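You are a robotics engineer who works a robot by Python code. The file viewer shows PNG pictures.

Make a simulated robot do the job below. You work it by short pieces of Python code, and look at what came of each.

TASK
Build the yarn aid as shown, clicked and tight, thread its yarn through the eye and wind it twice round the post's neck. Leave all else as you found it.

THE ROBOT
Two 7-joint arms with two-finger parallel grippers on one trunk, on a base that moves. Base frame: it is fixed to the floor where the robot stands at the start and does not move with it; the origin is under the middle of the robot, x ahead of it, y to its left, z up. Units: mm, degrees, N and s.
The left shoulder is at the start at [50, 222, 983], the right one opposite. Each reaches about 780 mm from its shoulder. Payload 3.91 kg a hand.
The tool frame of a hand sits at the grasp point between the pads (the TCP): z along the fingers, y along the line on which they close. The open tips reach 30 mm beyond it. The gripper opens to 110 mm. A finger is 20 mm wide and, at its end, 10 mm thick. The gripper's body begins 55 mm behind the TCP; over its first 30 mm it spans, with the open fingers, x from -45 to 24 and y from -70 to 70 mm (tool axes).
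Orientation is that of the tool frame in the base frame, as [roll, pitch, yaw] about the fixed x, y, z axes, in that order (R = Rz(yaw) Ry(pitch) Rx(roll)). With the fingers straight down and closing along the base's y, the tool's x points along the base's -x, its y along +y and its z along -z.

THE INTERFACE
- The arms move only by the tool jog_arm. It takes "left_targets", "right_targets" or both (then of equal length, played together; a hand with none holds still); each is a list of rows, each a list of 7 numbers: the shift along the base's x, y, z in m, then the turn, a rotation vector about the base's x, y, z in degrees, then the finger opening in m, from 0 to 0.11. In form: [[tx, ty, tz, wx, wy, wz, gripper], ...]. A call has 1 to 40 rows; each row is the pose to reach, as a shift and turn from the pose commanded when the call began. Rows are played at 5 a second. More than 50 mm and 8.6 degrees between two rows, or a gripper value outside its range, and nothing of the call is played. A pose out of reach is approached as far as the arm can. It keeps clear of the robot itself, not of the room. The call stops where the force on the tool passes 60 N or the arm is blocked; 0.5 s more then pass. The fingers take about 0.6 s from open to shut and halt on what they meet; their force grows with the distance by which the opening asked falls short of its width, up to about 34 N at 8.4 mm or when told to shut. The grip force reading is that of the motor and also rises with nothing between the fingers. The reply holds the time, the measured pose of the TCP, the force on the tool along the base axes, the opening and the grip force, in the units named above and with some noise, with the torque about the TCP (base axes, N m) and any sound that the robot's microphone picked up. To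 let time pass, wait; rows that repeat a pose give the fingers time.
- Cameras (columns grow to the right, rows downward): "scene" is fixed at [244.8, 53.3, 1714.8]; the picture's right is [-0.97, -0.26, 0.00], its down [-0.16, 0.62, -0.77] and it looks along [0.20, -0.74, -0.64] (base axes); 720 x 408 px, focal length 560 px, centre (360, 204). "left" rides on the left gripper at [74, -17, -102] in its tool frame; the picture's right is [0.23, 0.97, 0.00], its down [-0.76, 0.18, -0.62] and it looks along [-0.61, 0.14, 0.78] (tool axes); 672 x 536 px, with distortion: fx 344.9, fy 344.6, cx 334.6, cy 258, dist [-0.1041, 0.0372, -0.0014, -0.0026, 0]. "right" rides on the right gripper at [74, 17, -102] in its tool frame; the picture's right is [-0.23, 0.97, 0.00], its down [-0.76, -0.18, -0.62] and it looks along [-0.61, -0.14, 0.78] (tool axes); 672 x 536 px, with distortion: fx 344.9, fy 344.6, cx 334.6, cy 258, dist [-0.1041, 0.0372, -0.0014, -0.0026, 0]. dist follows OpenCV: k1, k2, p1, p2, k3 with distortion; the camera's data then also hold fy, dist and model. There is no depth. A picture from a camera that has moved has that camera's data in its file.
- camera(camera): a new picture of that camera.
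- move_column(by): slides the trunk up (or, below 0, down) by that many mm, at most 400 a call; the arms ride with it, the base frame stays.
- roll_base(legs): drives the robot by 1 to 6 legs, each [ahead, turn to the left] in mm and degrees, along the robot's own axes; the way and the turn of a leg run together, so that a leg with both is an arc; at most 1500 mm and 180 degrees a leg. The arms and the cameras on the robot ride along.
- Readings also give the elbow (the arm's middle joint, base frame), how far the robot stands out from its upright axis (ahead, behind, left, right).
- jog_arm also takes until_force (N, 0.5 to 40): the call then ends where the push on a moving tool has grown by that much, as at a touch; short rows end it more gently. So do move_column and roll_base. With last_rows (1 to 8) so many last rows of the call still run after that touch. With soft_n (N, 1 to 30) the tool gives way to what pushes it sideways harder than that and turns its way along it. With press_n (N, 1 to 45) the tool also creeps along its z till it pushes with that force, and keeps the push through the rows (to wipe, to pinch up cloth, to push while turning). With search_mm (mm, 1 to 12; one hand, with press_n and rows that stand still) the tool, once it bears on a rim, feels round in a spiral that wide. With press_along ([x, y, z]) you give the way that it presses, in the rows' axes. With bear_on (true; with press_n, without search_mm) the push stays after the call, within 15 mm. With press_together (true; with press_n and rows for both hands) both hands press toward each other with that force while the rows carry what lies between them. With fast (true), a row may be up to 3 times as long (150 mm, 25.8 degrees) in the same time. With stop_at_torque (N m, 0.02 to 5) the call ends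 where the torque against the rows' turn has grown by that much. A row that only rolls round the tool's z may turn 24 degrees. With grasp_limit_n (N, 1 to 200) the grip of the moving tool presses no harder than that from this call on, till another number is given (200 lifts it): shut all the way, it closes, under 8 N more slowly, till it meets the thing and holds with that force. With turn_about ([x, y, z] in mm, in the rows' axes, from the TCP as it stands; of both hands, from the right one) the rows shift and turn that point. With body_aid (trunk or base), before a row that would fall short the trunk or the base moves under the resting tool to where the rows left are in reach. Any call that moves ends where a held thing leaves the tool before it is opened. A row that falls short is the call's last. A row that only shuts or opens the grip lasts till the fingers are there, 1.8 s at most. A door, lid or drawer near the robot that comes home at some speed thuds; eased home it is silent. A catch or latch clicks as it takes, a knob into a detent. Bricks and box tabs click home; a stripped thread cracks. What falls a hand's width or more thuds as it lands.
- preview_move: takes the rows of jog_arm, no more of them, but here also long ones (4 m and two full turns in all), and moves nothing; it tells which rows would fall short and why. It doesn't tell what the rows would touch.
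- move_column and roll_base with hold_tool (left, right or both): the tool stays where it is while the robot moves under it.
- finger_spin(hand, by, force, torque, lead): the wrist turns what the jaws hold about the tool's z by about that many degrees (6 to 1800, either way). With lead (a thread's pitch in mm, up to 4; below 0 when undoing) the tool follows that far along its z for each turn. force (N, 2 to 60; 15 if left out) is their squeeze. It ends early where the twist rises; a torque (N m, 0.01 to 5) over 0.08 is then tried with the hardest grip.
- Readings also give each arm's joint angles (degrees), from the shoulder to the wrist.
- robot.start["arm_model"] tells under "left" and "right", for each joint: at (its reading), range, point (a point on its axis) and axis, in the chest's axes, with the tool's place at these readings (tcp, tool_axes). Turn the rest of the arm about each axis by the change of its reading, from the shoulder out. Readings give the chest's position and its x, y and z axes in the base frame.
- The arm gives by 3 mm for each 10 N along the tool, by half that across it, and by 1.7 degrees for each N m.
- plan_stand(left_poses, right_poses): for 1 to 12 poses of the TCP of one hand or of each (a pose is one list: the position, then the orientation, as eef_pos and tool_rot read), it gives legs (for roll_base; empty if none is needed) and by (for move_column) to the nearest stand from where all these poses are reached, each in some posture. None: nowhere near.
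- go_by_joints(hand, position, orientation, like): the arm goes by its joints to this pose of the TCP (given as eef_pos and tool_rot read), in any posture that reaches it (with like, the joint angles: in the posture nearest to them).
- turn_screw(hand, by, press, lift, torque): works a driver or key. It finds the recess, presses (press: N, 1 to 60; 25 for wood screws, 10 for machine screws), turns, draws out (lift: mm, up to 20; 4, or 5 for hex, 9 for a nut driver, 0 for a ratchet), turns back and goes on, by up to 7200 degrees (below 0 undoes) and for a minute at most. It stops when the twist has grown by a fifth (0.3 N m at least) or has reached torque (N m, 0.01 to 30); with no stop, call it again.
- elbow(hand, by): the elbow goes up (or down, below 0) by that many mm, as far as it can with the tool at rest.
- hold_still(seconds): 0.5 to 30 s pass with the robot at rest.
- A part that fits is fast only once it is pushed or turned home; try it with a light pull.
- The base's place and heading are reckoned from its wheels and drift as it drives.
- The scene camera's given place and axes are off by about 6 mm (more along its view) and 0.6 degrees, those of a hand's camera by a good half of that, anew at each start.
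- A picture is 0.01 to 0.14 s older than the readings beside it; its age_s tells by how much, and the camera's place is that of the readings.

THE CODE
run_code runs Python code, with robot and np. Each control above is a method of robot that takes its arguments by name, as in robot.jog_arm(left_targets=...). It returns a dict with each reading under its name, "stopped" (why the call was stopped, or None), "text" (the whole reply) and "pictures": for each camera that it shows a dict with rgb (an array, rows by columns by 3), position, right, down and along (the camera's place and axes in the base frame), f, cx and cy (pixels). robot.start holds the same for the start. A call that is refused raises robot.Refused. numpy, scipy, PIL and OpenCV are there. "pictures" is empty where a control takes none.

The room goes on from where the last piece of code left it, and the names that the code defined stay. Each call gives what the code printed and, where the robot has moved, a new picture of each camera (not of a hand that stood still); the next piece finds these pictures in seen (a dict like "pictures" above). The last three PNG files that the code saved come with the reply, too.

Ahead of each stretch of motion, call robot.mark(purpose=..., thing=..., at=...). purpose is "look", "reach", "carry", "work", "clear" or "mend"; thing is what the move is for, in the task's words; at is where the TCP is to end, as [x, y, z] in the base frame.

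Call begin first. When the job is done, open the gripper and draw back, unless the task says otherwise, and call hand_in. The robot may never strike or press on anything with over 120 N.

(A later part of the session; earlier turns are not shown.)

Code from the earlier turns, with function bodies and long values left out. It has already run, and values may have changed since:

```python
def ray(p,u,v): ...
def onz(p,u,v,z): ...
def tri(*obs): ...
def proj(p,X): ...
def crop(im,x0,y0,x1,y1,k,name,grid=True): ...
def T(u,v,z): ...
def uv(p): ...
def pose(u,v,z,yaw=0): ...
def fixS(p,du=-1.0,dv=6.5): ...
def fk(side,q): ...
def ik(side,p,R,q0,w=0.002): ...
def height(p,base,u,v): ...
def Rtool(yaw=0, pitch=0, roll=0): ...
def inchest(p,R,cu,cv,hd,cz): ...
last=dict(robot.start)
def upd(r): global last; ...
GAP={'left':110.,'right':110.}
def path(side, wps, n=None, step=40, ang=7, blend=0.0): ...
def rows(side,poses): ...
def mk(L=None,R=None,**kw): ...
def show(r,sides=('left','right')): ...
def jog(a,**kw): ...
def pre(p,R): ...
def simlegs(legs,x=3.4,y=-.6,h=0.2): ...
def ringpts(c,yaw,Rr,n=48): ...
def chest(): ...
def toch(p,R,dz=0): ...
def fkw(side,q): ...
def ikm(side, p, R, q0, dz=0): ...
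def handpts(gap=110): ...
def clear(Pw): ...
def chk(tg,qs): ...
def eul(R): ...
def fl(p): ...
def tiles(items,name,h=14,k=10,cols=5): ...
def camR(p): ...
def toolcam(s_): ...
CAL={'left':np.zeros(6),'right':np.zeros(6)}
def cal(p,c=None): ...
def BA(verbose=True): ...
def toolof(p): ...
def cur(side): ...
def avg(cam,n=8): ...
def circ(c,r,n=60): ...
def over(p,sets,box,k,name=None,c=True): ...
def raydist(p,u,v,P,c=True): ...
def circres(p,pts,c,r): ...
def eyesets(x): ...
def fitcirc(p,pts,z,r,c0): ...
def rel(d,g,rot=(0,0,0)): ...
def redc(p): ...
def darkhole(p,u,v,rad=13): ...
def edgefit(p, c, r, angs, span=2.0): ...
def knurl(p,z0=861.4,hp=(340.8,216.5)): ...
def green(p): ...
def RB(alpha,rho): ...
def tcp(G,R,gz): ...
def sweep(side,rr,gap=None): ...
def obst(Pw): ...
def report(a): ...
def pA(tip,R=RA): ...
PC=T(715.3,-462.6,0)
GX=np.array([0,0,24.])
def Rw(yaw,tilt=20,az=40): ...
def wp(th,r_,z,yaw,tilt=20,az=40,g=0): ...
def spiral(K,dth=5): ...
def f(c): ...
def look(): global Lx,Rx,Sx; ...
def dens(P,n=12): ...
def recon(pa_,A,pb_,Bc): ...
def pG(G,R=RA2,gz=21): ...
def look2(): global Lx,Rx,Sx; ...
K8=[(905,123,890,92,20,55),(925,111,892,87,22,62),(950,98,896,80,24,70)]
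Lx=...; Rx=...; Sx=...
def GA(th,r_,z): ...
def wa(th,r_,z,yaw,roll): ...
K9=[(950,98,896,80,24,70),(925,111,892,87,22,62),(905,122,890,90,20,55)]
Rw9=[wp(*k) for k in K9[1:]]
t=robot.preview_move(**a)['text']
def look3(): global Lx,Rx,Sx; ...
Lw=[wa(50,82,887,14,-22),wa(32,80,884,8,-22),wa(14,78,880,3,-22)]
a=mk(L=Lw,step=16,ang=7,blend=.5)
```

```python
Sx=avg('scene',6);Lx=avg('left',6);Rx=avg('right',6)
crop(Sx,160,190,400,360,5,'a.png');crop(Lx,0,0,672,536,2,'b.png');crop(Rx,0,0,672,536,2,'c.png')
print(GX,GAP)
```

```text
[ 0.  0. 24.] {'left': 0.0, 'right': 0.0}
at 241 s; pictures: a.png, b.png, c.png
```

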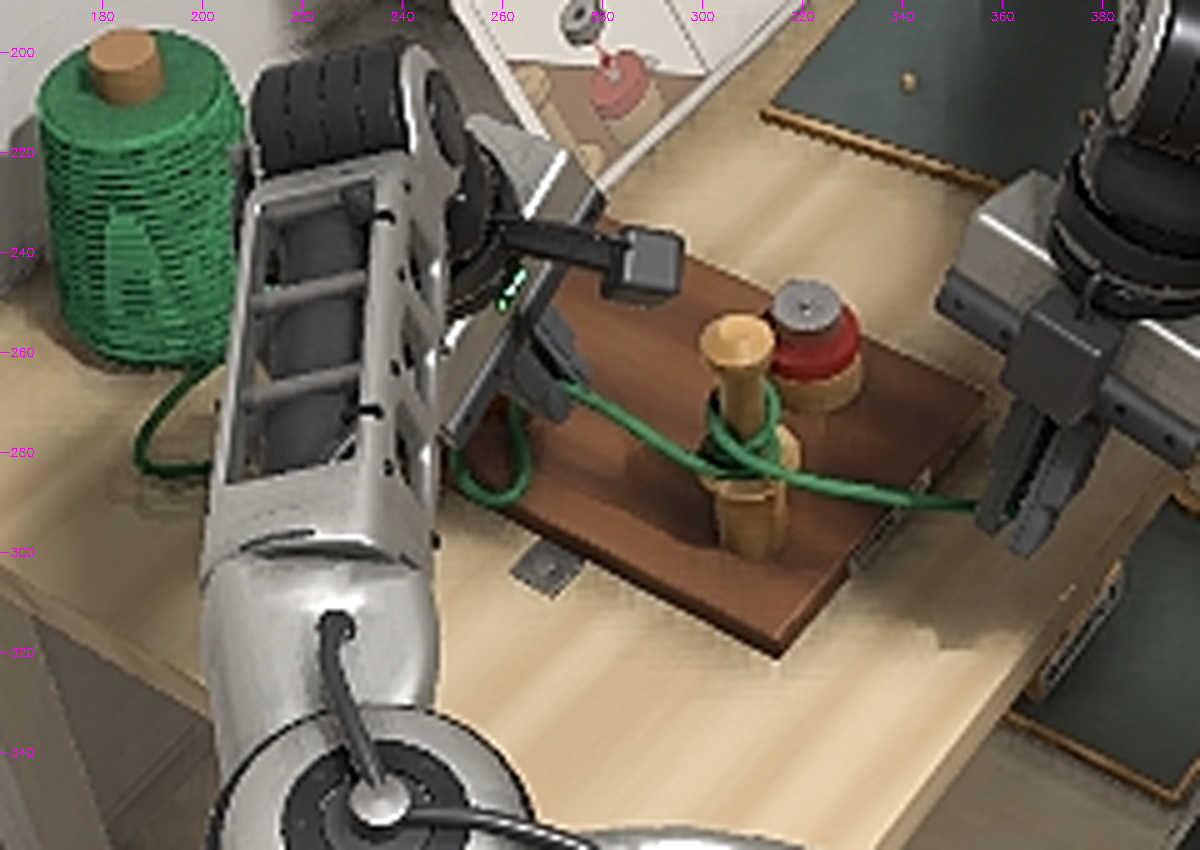

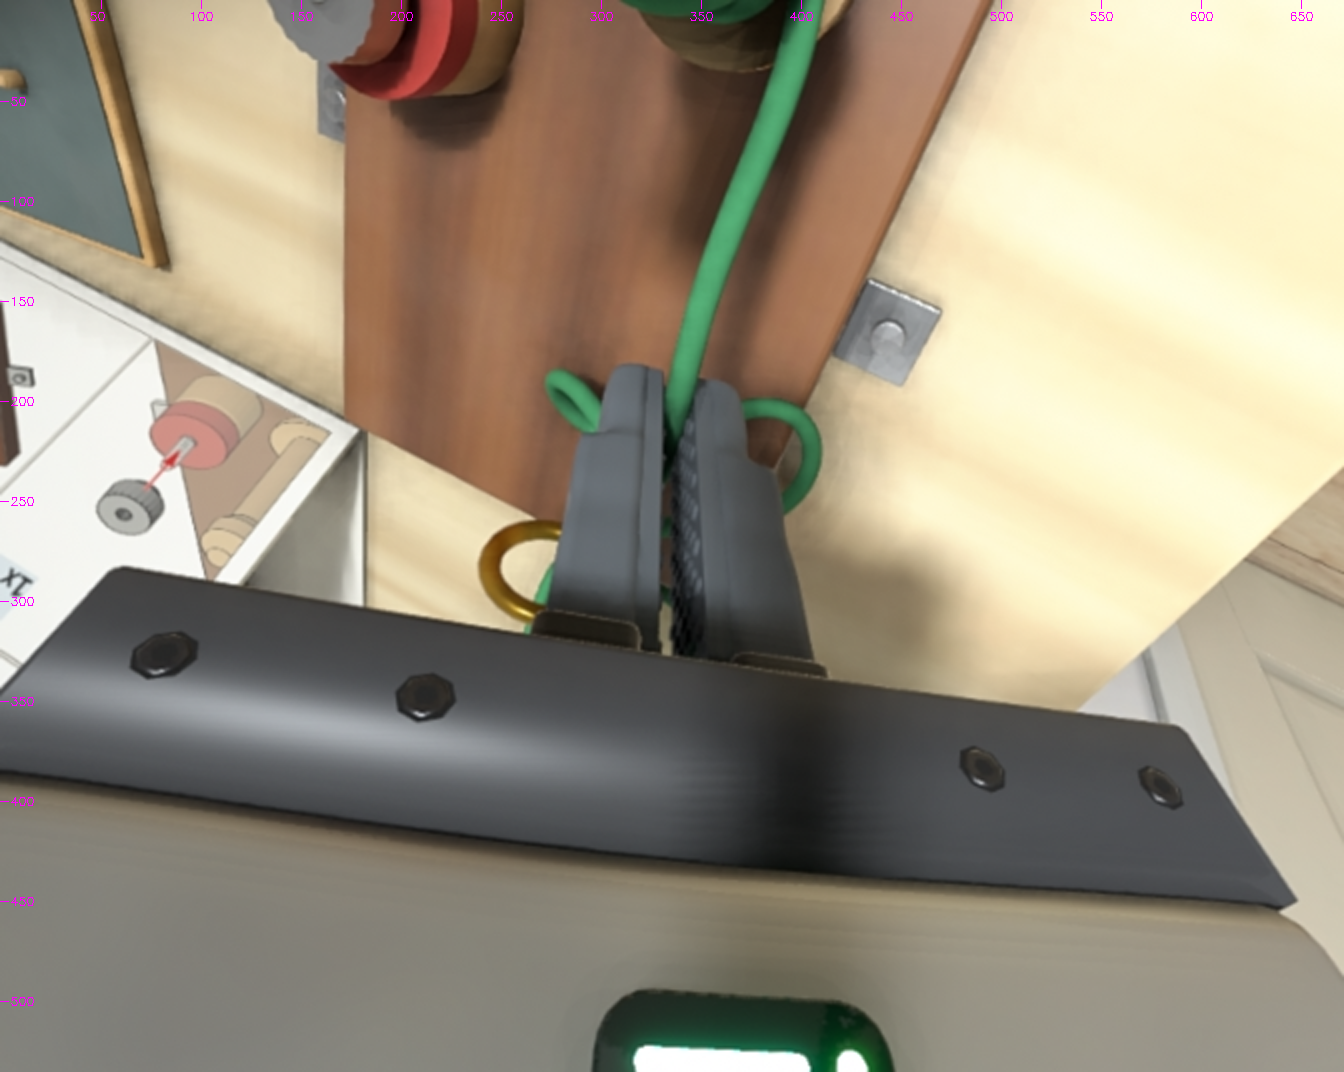

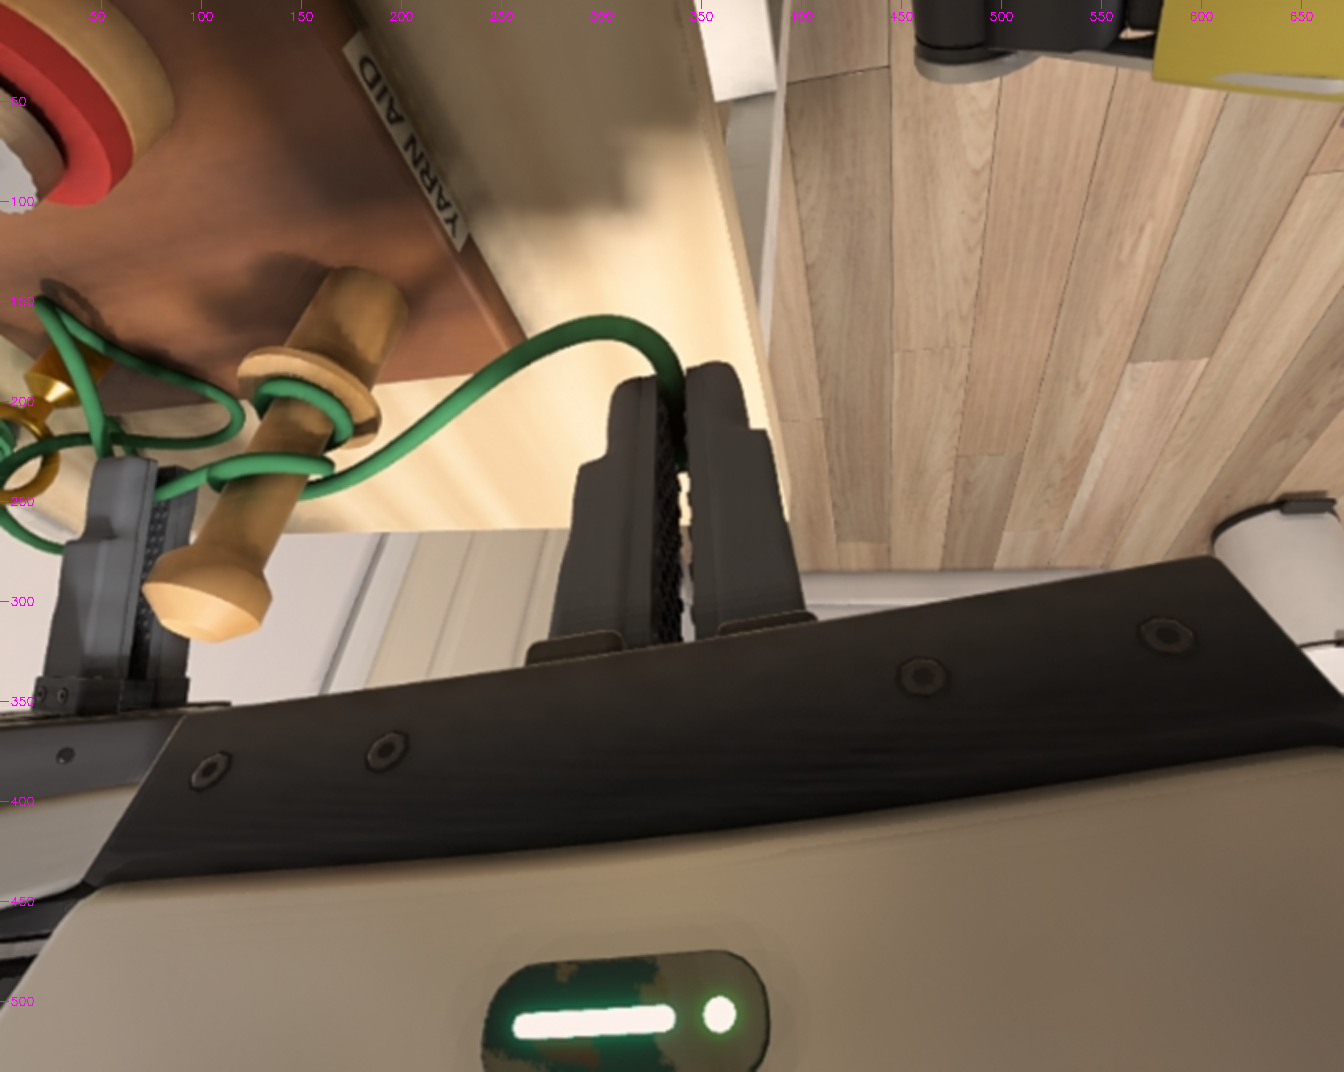

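```python
p0,R0=cur('left');print(uv(p0))
p1=p0-R0[:,2]*4
p2=p0-R0[:,2]*45+T(8,0,0)
robot.mark(purpose='clear',thing='yarn',at=[float(x) for x in p2])
a={'left_targets':rows('left',[(p0,R0,14),(p1,R0,24),(p0-R0[:,2]*22+T(2,0,0),R0,26),(p2,R0,26)])}
report(a)
r=jog(a)
Sx=avg('scene',5);Lx=avg('left',5);Rx=avg('right',5)
crop(Sx,160,190,400,360,5,'a.png');crop(Lx,180,0,500,340,3,'b.png');crop(Rx,0,110,240,320,5,'c.png')
```

```text
[ 798.88 -433.71  896.21]
left {'post': 54, 'nut': 79, 'eye': 42, 'spool': 139, 'card': 170, 'z': 861}
hands [53, 53, 60, 74]
t 242.7 stopped: None
left uvz [ 805.89 -420.    938.9 ] rot [-157.8, -0.2, 166.5] F [ 0.03 -0.1   0.1 ] tq [-0.01, 0.0, 0.02] gap 26.3 gf 0.1 q [106.5, 22.2, -90.1, 75.5, 117.2, -82.3, 51.8] elb [ 600.73 -149.76 1061.1 ]
  > left joints allow a turn about the tool's z of: [220.0, -140.0]
at 243 s; pictures: scene, left, a.png, b.png, c.png
```

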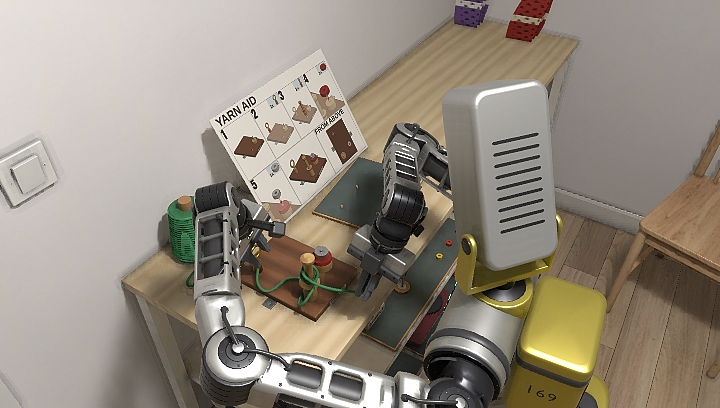

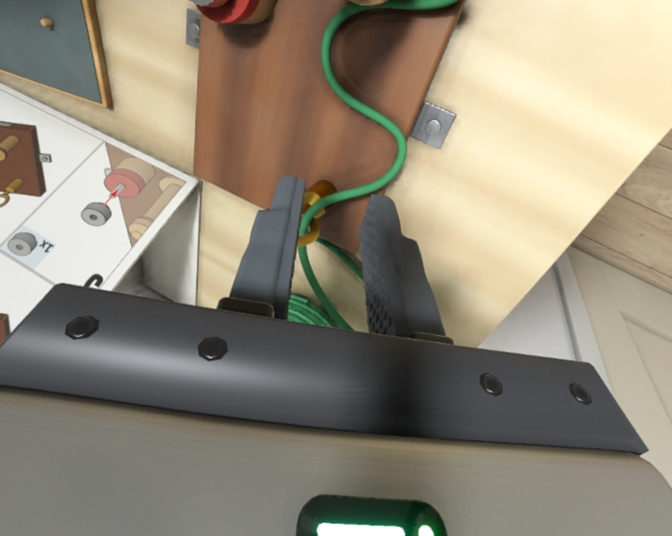

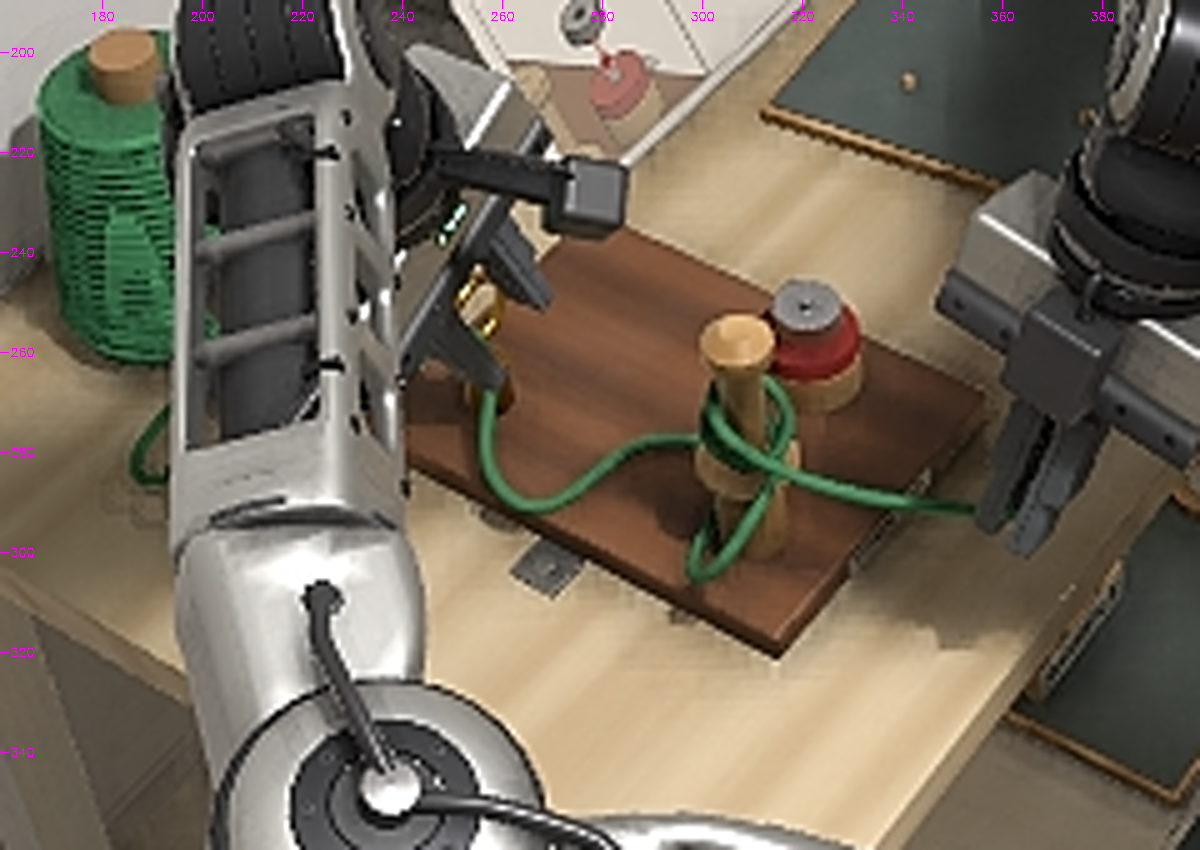

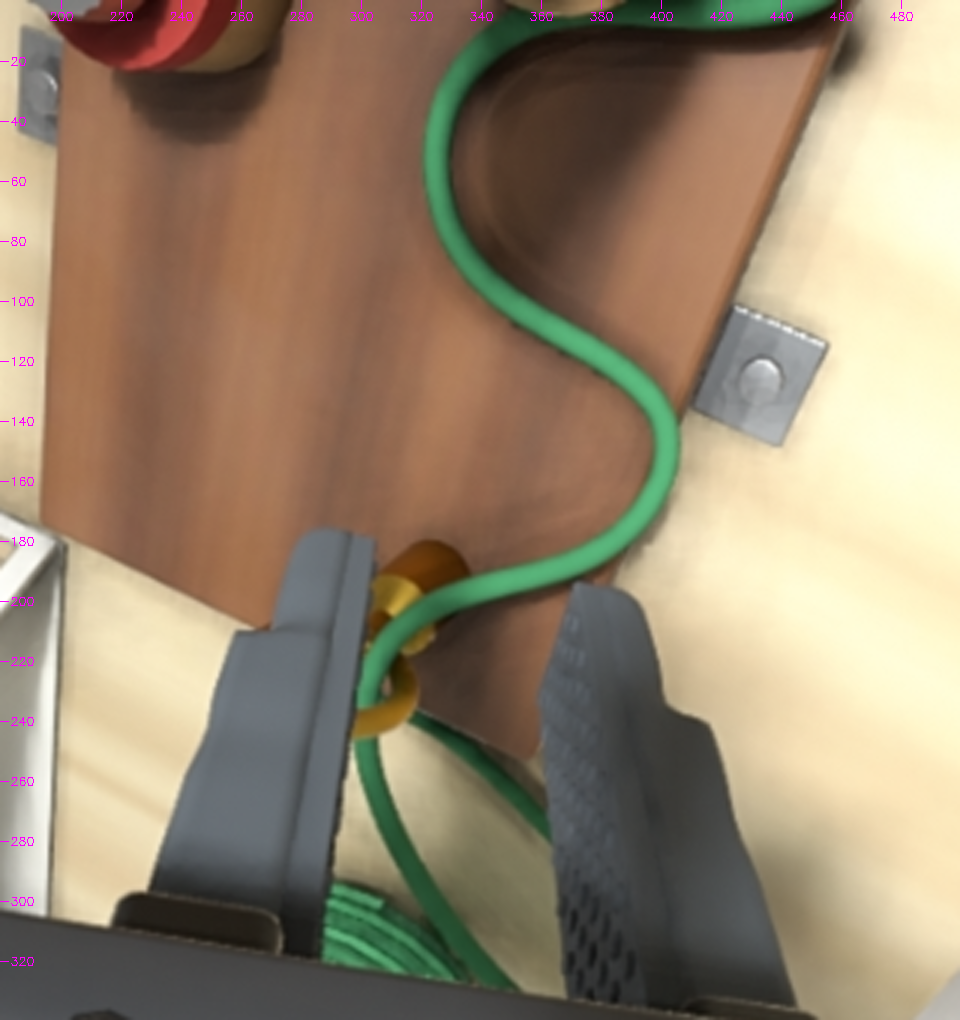

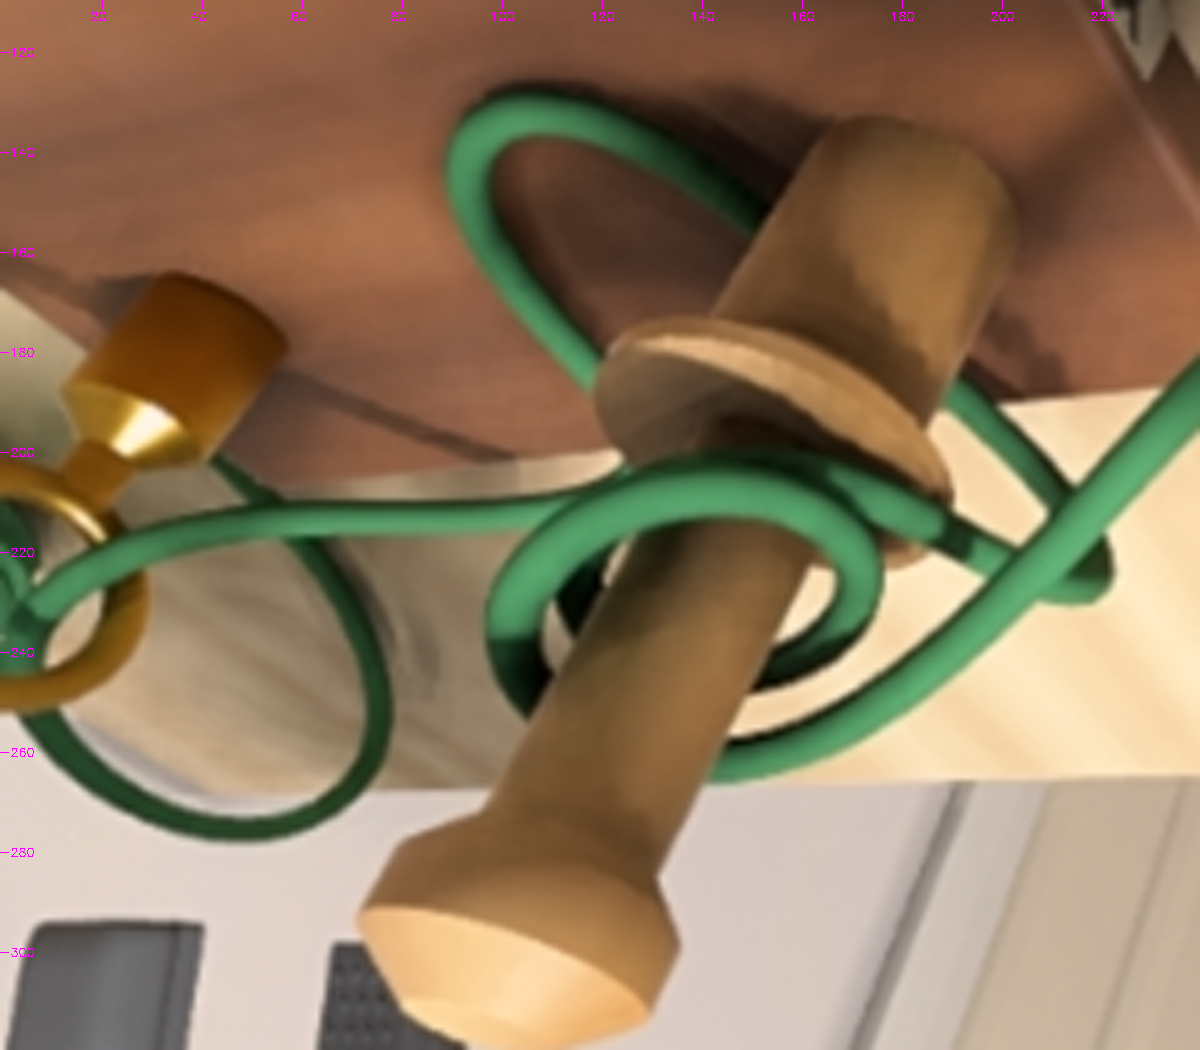

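```python
A=[(302.5,248),(305,260),(309,273),(315,288),(322,300),(331,313),(340,324)]
B=[(4,240),(7,251),(12,260),(20,268),(32,273.5),(47,275.5),(60,273),(70,265),(75.5,252),(73,238),(66,225),(60,218),(43,201)]
Y=recon(Lx,A,Rx,B)
print('front')
A2=[(304,228),(310,214),(325,201),(345,195),(370,188),(392,172),(401,150),(396,132),(375,116),(350,102),(332,80),(325,55),(330,28),(345,12)]
B2=[(4,234),(15,225),(30,218),(50,214),(80,213),(110,211),(123,204),(124,195),(117,184),(103,167),(94,150),(95,137),(106,131),(125,136),(150,151)]
Y2=recon(Lx,A2,Rx,B2)
```

```text
(302.5, 248) [ 850.7 -443.6  893. ] 0.0
(305, 260) [ 862.4 -441.7  887.7] 0.1
(309, 273) [ 874.1 -438.   883.3] 0.1
(315, 288) [ 887.3 -432.1  879.1] 0.0
(322, 300) [ 894.5 -425.1  878.7] 0.0
(331, 313) [ 902.7 -416.4  877.8] 0.2
(340, 324) [ 909.8 -407.9  876.3] 0.2
front
(304, 228) [ 858.7 -454.6  864.6] 0.3
(310, 214) [ 850.  -454.7  860.4] 0.3
(325, 201) [ 841.4 -450.   852.9] 0.1
(345, 195) [ 836.1 -441.   844.2] 0.3
(370, 188) [ 874.  -442.1  740.8] 0.1
(392, 172) [ 828.8 -423.9  795.9] 0.3
(401, 150) [ 826.7 -428.7  748.9] 0.5
(396, 132) [ 810.7 -436.3  762.5] 0.1
(375, 116) [ 789.5 -444.1  823.5] 0.0
(350, 102) [ 778.7 -451.9  858.2] 0.0
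(332, 80) [ 779.4 -476.   825.1] 0.1
(325, 55) [ 765.9 -479.9  836. ] 0.1
(330, 28) [ 753.9 -487.   820.8] 0.1
(345, 12) [ 741.8 -467.1  857.4] 0.0
at 243 s; pictures: none, as the robot has not moved
```

```python
t=np.linspace(0,2*np.pi,40)
ring=np.array([T(855.4,-462.9+15.3*np.cos(x),871.7+15.3*np.sin(x)) for x in t])
fla=np.array([T(715.3+21*np.cos(x),-462.6+21*np.sin(x),862) for x in t])
sock=np.array([T(855.4+10*np.cos(x),-462.9+10*np.sin(x),817) for x in t])
cap=np.array([T(715.3+14*np.cos(x),-462.6+14*np.sin(x),930) for x in t])
over(Lx,[ring,fla,sock],(260,150,400,340),6,'a.png')
over(Rx,[ring,fla,sock,cap],(0,110,240,320),5,'b.png')
over(Sx,[ring,fla,sock,cap],(170,220,340,320),7,'c.png')
print(CAL)
```

```text
{'left': array([ 0.54, -0.79,  3.71, -0.26, -0.06, -0.11]), 'right': array([-1.63,  0.39,  0.39, -0.3 , -0.23, -0.11]), 'scene': array([-4.13, -2.56, -1.32, -0.71, -0.5 , -0.27])}
at 243 s; pictures: a.png, b.png, c.png
```

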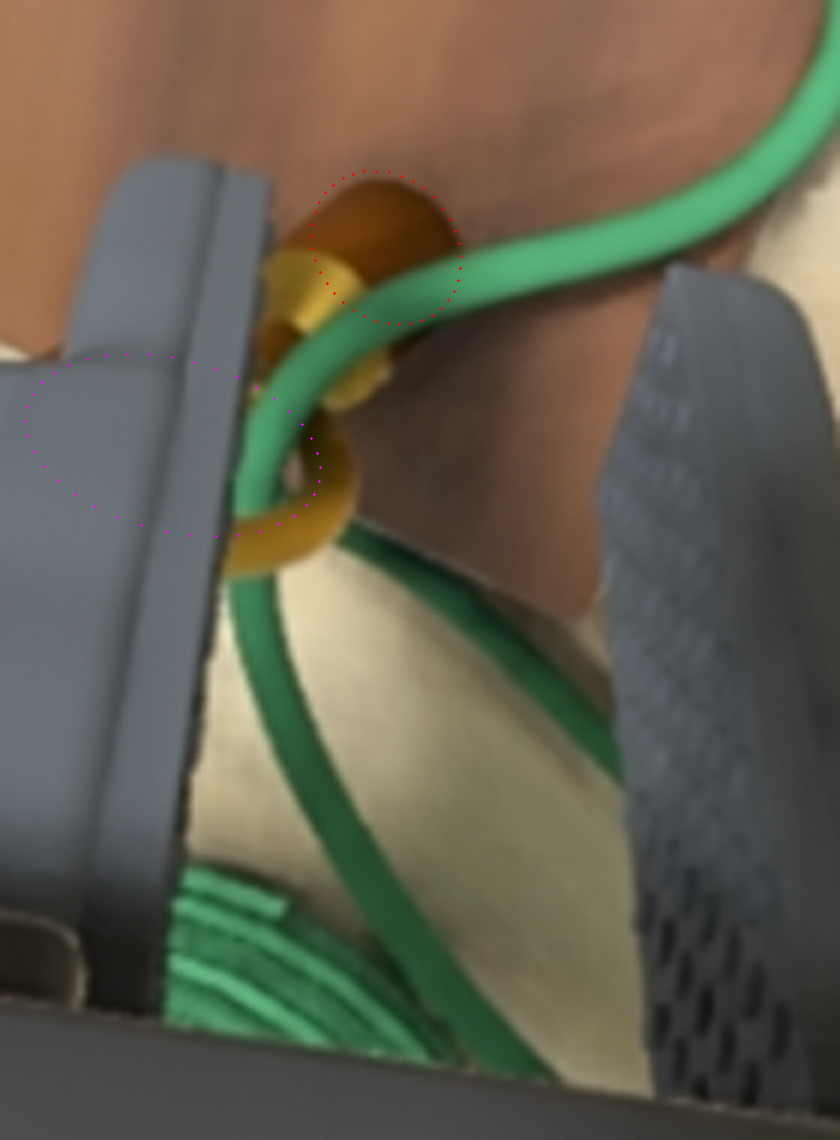

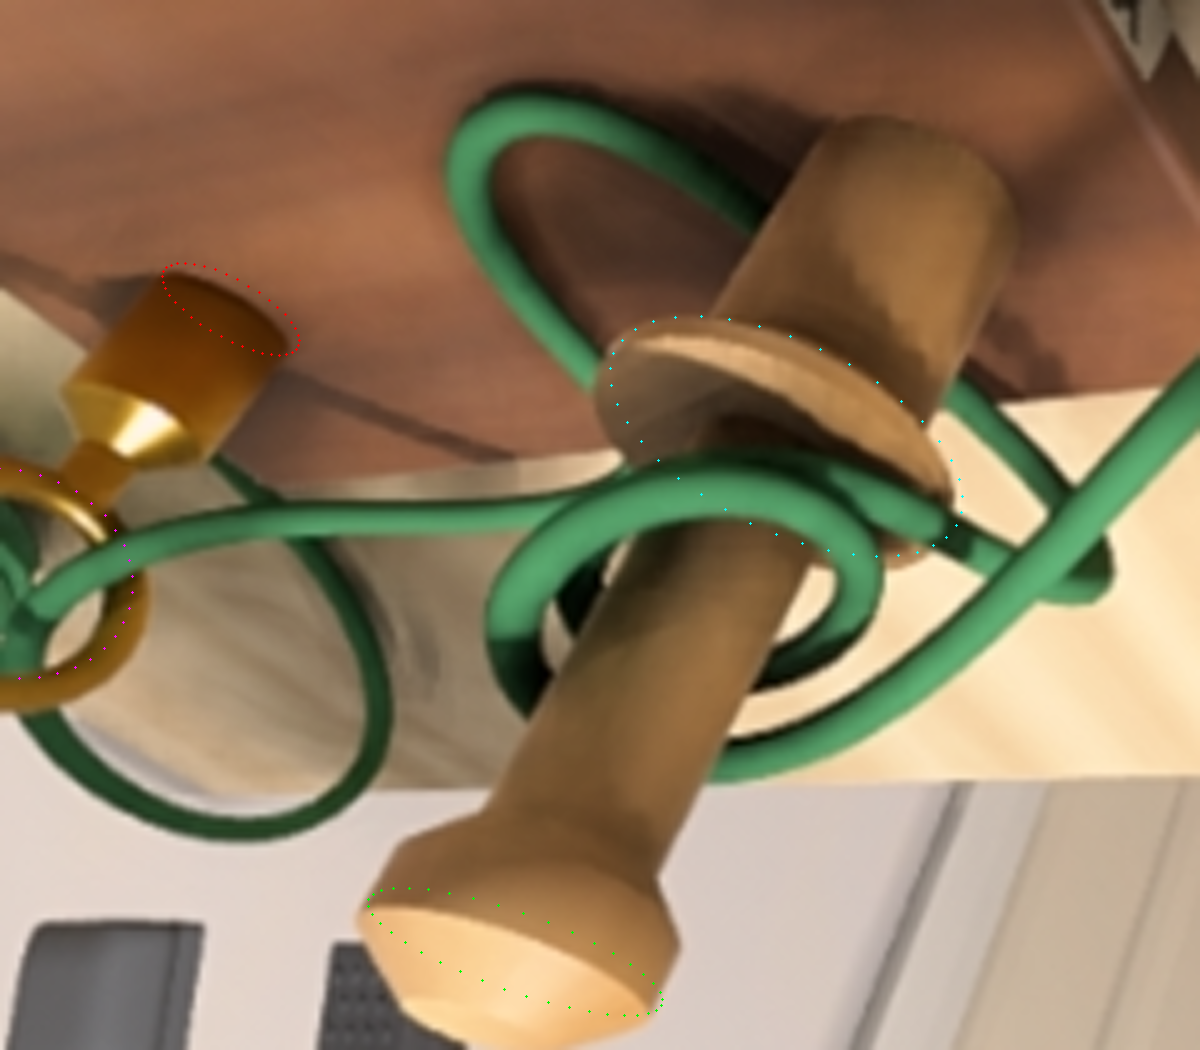

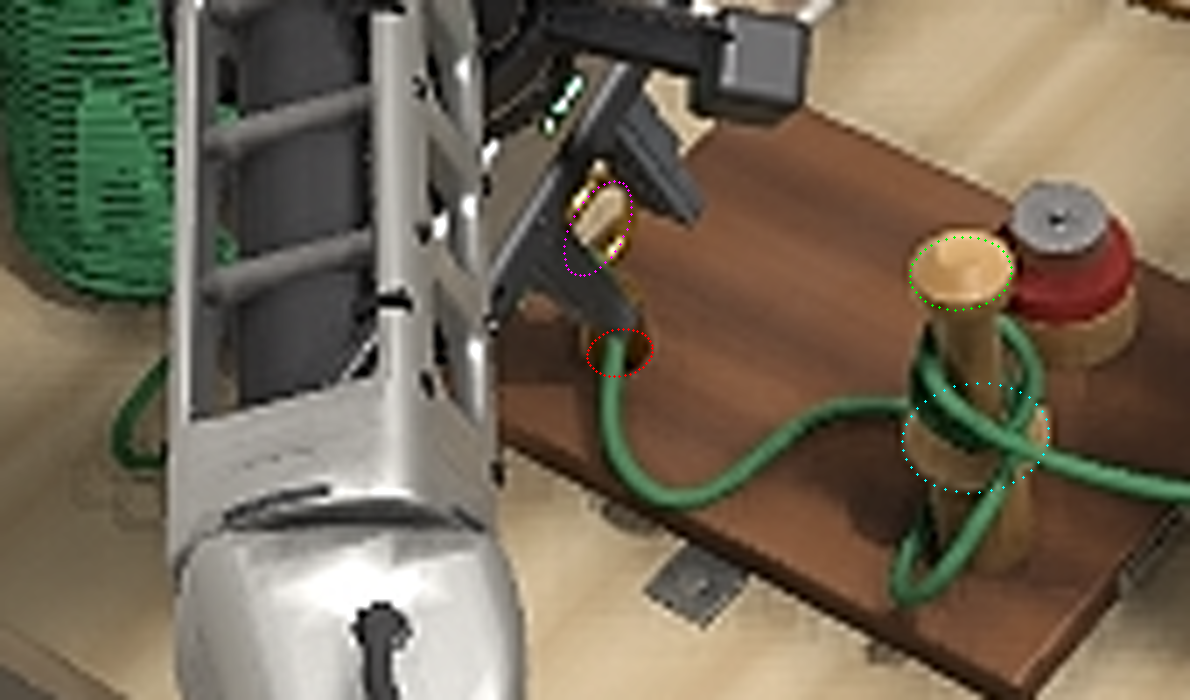

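```python
cL=cal(Lx)
for a_ in A:
    print(a_,[uv(onz(cL,a_[0]-3,a_[1]-2,z)).round(0).tolist() for z in(875,862,850,835)])
cS=cal(Sx);cR=cal(Rx)
for s_ in[(193,286),(188,284),(186.5,281),(189,276),(193,271)]:
    best=[]
    for b in dens(B):
        X,e=tri((cS,*s_),(cR,*b));best.append((e[0],b.round(0).tolist(),uv(X).round(0).tolist()))
    best.sort();print(s_,best[:4])
```

```text
(302.5, 248) [[865.0, -451.0, 875.0], [876.0, -455.0, 862.0], [886.0, -459.0, 850.0], [898.0, -463.0, 835.0]]
(305, 260) [[873.0, -447.0, 875.0], [884.0, -451.0, 862.0], [895.0, -455.0, 850.0], [908.0, -459.0, 835.0]]
(309, 273) [[881.0, -442.0, 875.0], [893.0, -446.0, 862.0], [905.0, -449.0, 850.0], [918.0, -452.0, 835.0]]
(315, 288) [[891.0, -435.0, 875.0], [904.0, -438.0, 862.0], [916.0, -441.0, 850.0], [930.0, -444.0, 835.0]]
(322, 300) [[898.0, -428.0, 875.0], [911.0, -430.0, 862.0], [924.0, -432.0, 850.0], [939.0, -435.0, 835.0]]
(331, 313) [[905.0, -419.0, 875.0], [919.0, -421.0, 862.0], [932.0, -422.0, 850.0], [948.0, -423.0, 835.0]]
(340, 324) [[911.0, -410.0, 875.0], [925.0, -411.0, 862.0], [938.0, -412.0, 850.0], [955.0, -413.0, 835.0]]
(193, 286) [(0.8, [71.0, 234.0], [957.0, -364.0, 800.0]), (0.8, [72.0, 235.0], [956.0, -364.0, 801.0]), (0.8, [72.0, 236.0], [955.0, -363.0, 802.0]), (0.8, [72.0, 237.0], [954.0, -362.0, 803.0])]
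(188, 284) [(0.0, [75.0, 255.0], [952.0, -350.0, 821.0]), (0.1, [58.0, 216.0], [986.0, -373.0, 778.0]), (0.1, [59.0, 217.0], [986.0, -373.0, 779.0]), (0.3, [57.0, 215.0], [987.0, -374.0, 778.0])]
(186.5, 281) [(0.1, [45.0, 203.0], [1006.0, -384.0, 766.0]), (0.1, [46.0, 204.0], [1005.0, -384.0, 767.0]), (0.2, [71.0, 264.0], [952.0, -349.0, 832.0]), (0.3, [44.0, 203.0], [1007.0, -385.0, 765.0])]
(189, 276) [(0.1, [64.0, 271.0], [946.0, -355.0, 845.0]), (0.4, [63.0, 271.0], [946.0, -355.0, 845.0]), (0.6, [65.0, 270.0], [946.0, -355.0, 844.0]), (0.9, [62.0, 272.0], [946.0, -355.0, 846.0])]
(193, 271) [(0.2, [55.0, 275.0], [941.0, -364.0, 855.0]), (0.3, [54.0, 275.0], [941.0, -364.0, 855.0]), (0.6, [56.0, 274.0], [941.0, -363.0, 855.0]), (0.8, [53.0, 275.0], [942.0, -364.0, 856.0])]
at 243 s; pictures: none, as the robot has not moved
```

```python
q0=np.array(last['left_joint angles'],float)
for nm,G,Rr in [('grip',(893,-437,869),Rtool(25,0,-15)),('grip',(893,-437,869),Rtool(30,10,-15)),('grip',(900,-430,869),Rtool(30,15,-15)),('grip',(900,-430,869),Rtool(35,20,-20)),('grip',(893,-437,869),Rtool(20,10,-22)),
    ('mid',(950,-375,925),Rtool(25,30,-15)),('top',(1000,-325,975),Rtool(20,50,-15)),('top',(1000,-325,975),Rtool(10,60,-15)),
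    ('down',(1030,-335,850),Rtool(10,55,-10)),('down',(1030,-335,830),Rtool(0,60,0)),('down',(1010,-330,825),Rtool(0,55,0)),('down',(1045,-340,830),Rtool(0,65,0))]:
    p=pG(T(*G),Rr,19);q,e,m=ikm('left',p,Rr,q0);print(nm,G,q.round(0),round(e,1),round(m,1),obst(p+handpts(30 if nm=='grip' else 6)@Rr.T))
print({k:v for k,v in last.items() if 'chest' in k or 'trunk' in k})
```

```text
grip (893, -437, 869) [101.   6. -93.  49. 107. -83.  62.] 0.0 28.7 {'post': 63, 'nut': 134, 'eye': 27, 'spool': 39, 'card': 122, 'z': 852}
grip (893, -437, 869) [ 106.    9. -100.   63.  101.  -74.   79.] 0.0 32.1 {'post': 37, 'nut': 108, 'eye': 24, 'spool': 51, 'card': 122, 'z': 850}
grip (900, -430, 869) [ 106.   10. -101.   66.   96.  -72.   82.] 0.0 32.9 {'post': 39, 'nut': 101, 'eye': 32, 'spool': 46, 'card': 125, 'z': 849}
grip (900, -430, 869) [ 107.   13. -102.   75.   87.  -68.   97.] 0.0 35.7 {'post': 19, 'nut': 85, 'eye': 29, 'spool': 45, 'card': 127, 'z': 847}
grip (893, -437, 869) [104.  15. -97.  67. 103. -67.  68.] 0.0 37.9 {'post': 47, 'nut': 116, 'eye': 26, 'spool': 57, 'card': 123, 'z': 847}
mid (950, -375, 925) [ 111.   13. -103.   63.   88.  -69.   76.] 0.0 35.7 {'post': 98, 'nut': 156, 'eye': 86, 'spool': 44, 'card': 158, 'z': 907}
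top (1000, -325, 975) [ 112.   16. -104.   64.   70.  -60.   77.] 0.0 39.2 {'post': 141, 'nut': 203, 'eye': 100, 'spool': 74, 'card': 190, 'z': 955}
top (1000, -325, 975) [106.  24. -97.  75.  54. -54.  79.] 0.0 46.6 {'post': 127, 'nut': 192, 'eye': 87, 'spool': 74, 'card': 198, 'z': 931}
down (1030, -335, 850) [  96.   15. -104.   62.   51.  -46.   78.] 0.0 38.5 {'post': 137, 'nut': 164, 'eye': 43, 'spool': 16, 'card': 170, 'z': 821}
down (1030, -335, 830) [  91.   18. -102.   65.   40.  -42.   70.] 0.0 41.3 {'post': 136, 'nut': 182, 'eye': 72, 'spool': 15, 'card': 178, 'z': 795}
down (1010, -330, 825) [  93.   21. -103.   70.   47.  -46.   67.] 0.0 43.7 {'post': 130, 'nut': 176, 'eye': 70, 'spool': 28, 'card': 183, 'z': 803}
down (1045, -340, 830) [  88.   16. -100.   62.   30.  -40.   75.] 0.0 39.3 {'post': 136, 'nut': 180, 'eye': 66, 'spool': 6, 'card': 173, 'z': 783}
{'trunk travel left (down, up)': [-223.0, 259.0], 'chest position': [157.1, -568.5, 981.3], 'chest axes': [[0.983, -0.1835, 0.0], [0.1835, 0.983, 0.0], [0.0, 0.0, 1.0]]}
at 243 s; pictures: none, as the robot has not moved
```

```python
RB=Rtool(25,8,-18)
G=T(894,-436,869)
pre=pG(G,RB,19+45)
print(uv(pre))
a=mk(L=[(T(845,-417,942),Rtool(14,4,-20),32),(pre,RB,36)],step=22,ang=6,blend=0.5)
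report(a)
robot.mark(purpose='reach',thing='yarn',at=[float(x) for x in pG(G,RB,19)])
L0=Lx
r=jog(a)
Sx=avg('scene',5);Lx=avg('left',5);Rx=avg('right',5)
over(Lx,[[G],ring],(220,120,460,340),5,'a.png');crop(Lx,220,120,460,340,5,'b.png')
```

```text
[ 877.65 -422.01  929.28]
left {'post': 66, 'nut': 117, 'eye': 27, 'spool': 74, 'card': 142, 'z': 891}
hands [84, 95, 102, 108, 110]
t 244.5 stopped: None
left uvz [ 876.8  -422.72  929.7 ] rot [-161.9, 7.3, -169.4] F [-0.12  0.07  0.8 ] tq [-0.04, 0.01, -0.01] gap 36.0 gf 0.1 q [109.5, 12.8, -97.9, 63.6, 107.5, -76.0, 70.5] elb [ 610.74 -197.82 1077.3 ]
  > left joints allow a turn about the tool's z of: [240.0, -100.0]
at 245 s; pictures: scene, left, a.png, b.png
```

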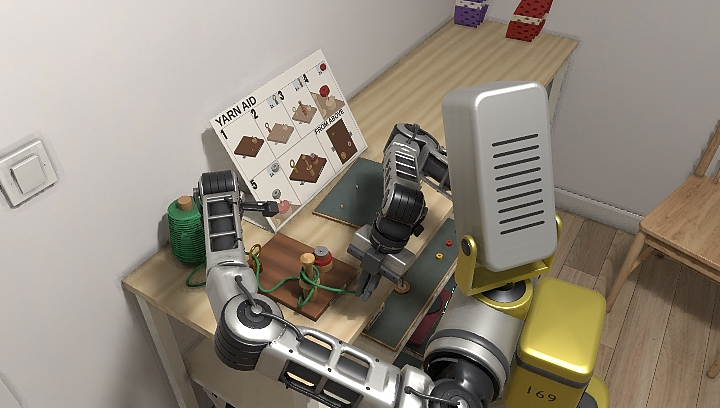

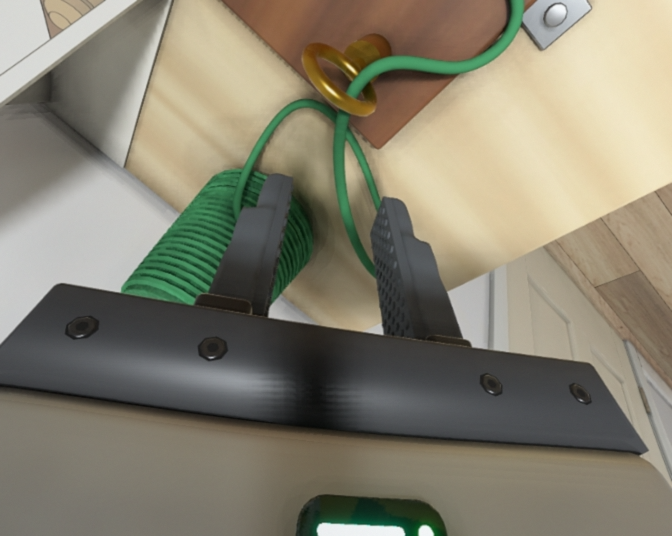

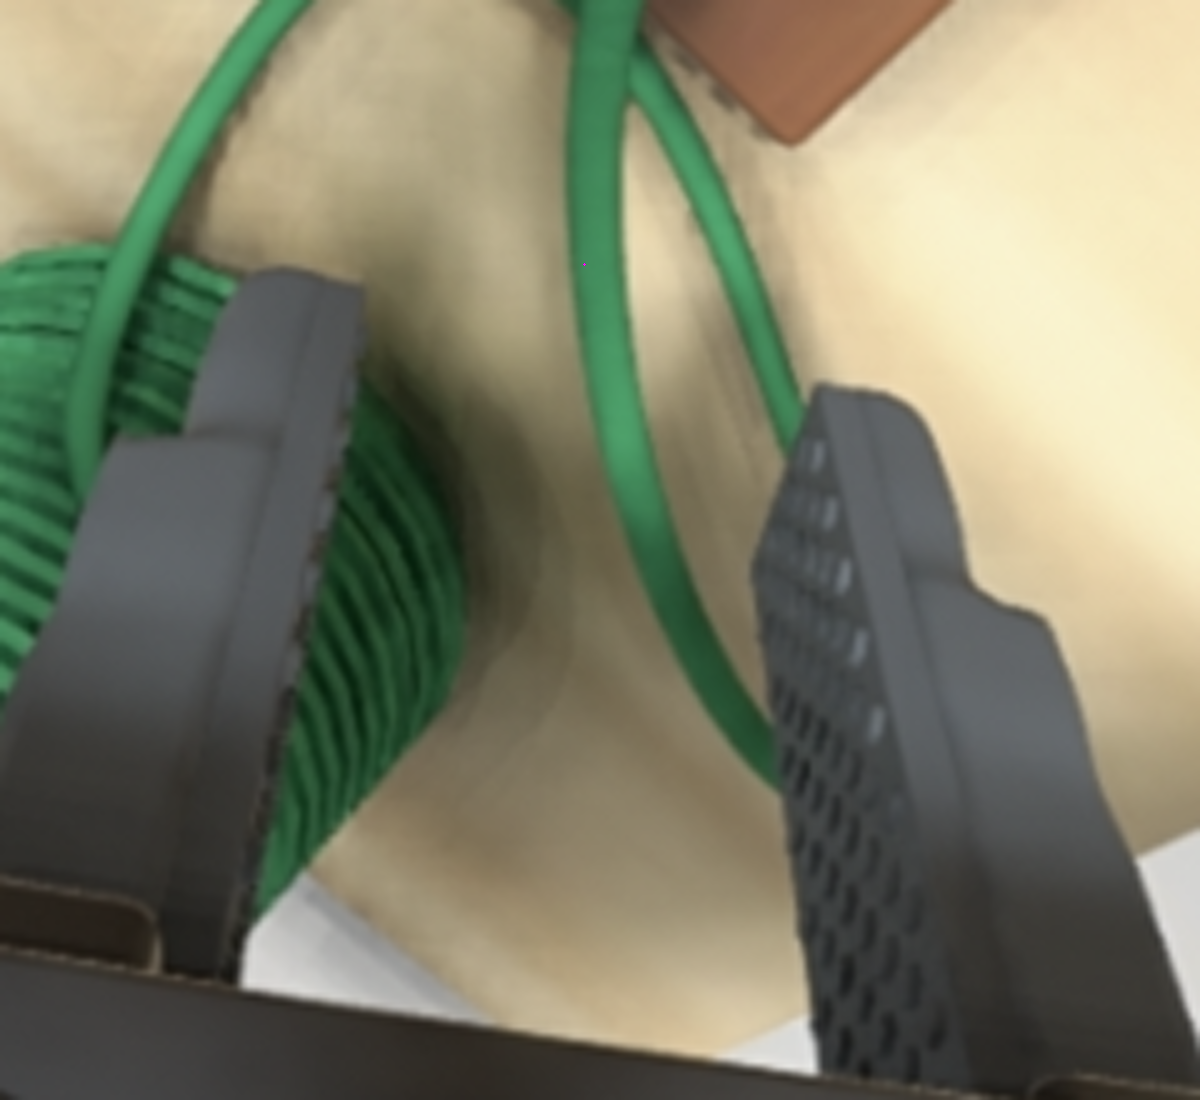

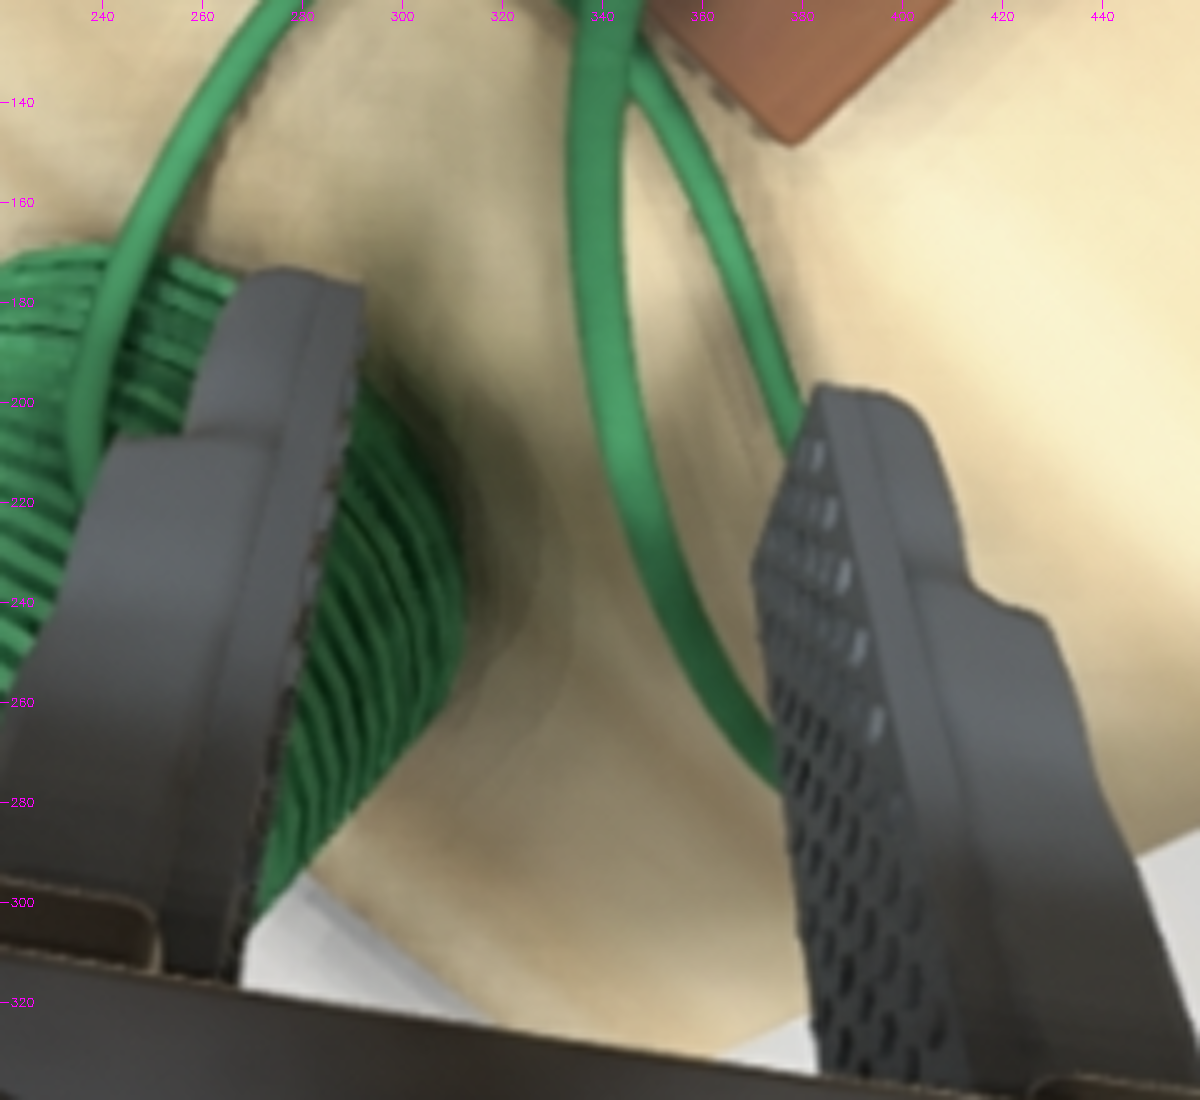

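```python
G=T(894,-435,869)
pg=pG(G,RB,16)
p0,R0=cur('left')
a={'left_targets':rows('left',[(p0+(pg-p0)*.4,RB,32),(p0+(pg-p0)*.8,RB,28),(pg,RB,24),(pg,RB,0),(pg,RB,0)])}
report(a)
robot.mark(purpose='reach',thing='yarn',at=[float(x) for x in pg])
r=jog(a,grasp_limit_n=12)
Lx=avg('left',3);crop(Lx,220,100,460,340,4,'a.png')
```

```text
left {'post': 48, 'nut': 115, 'eye': 26, 'spool': 50, 'card': 125, 'z': 847}
hands [109, 112, 114, 114, 114]
t 247.0 stopped: None
left uvz [ 888.53 -431.82  880.5 ] rot [-161.7, 7.5, -169.4] F [-0.3   0.64  0.4 ] tq [-0.03, -0.03, -0.01] gap 4.7 gf 13.0 q [105.2, 11.0, -100.7, 62.7, 105.5, -70.5, 70.6] elb [ 621.2  -206.15 1055.5 ]
  > left joints allow a turn about the tool's z of: [240.0, -100.0]
at 247 s; pictures: scene, left, a.png
```

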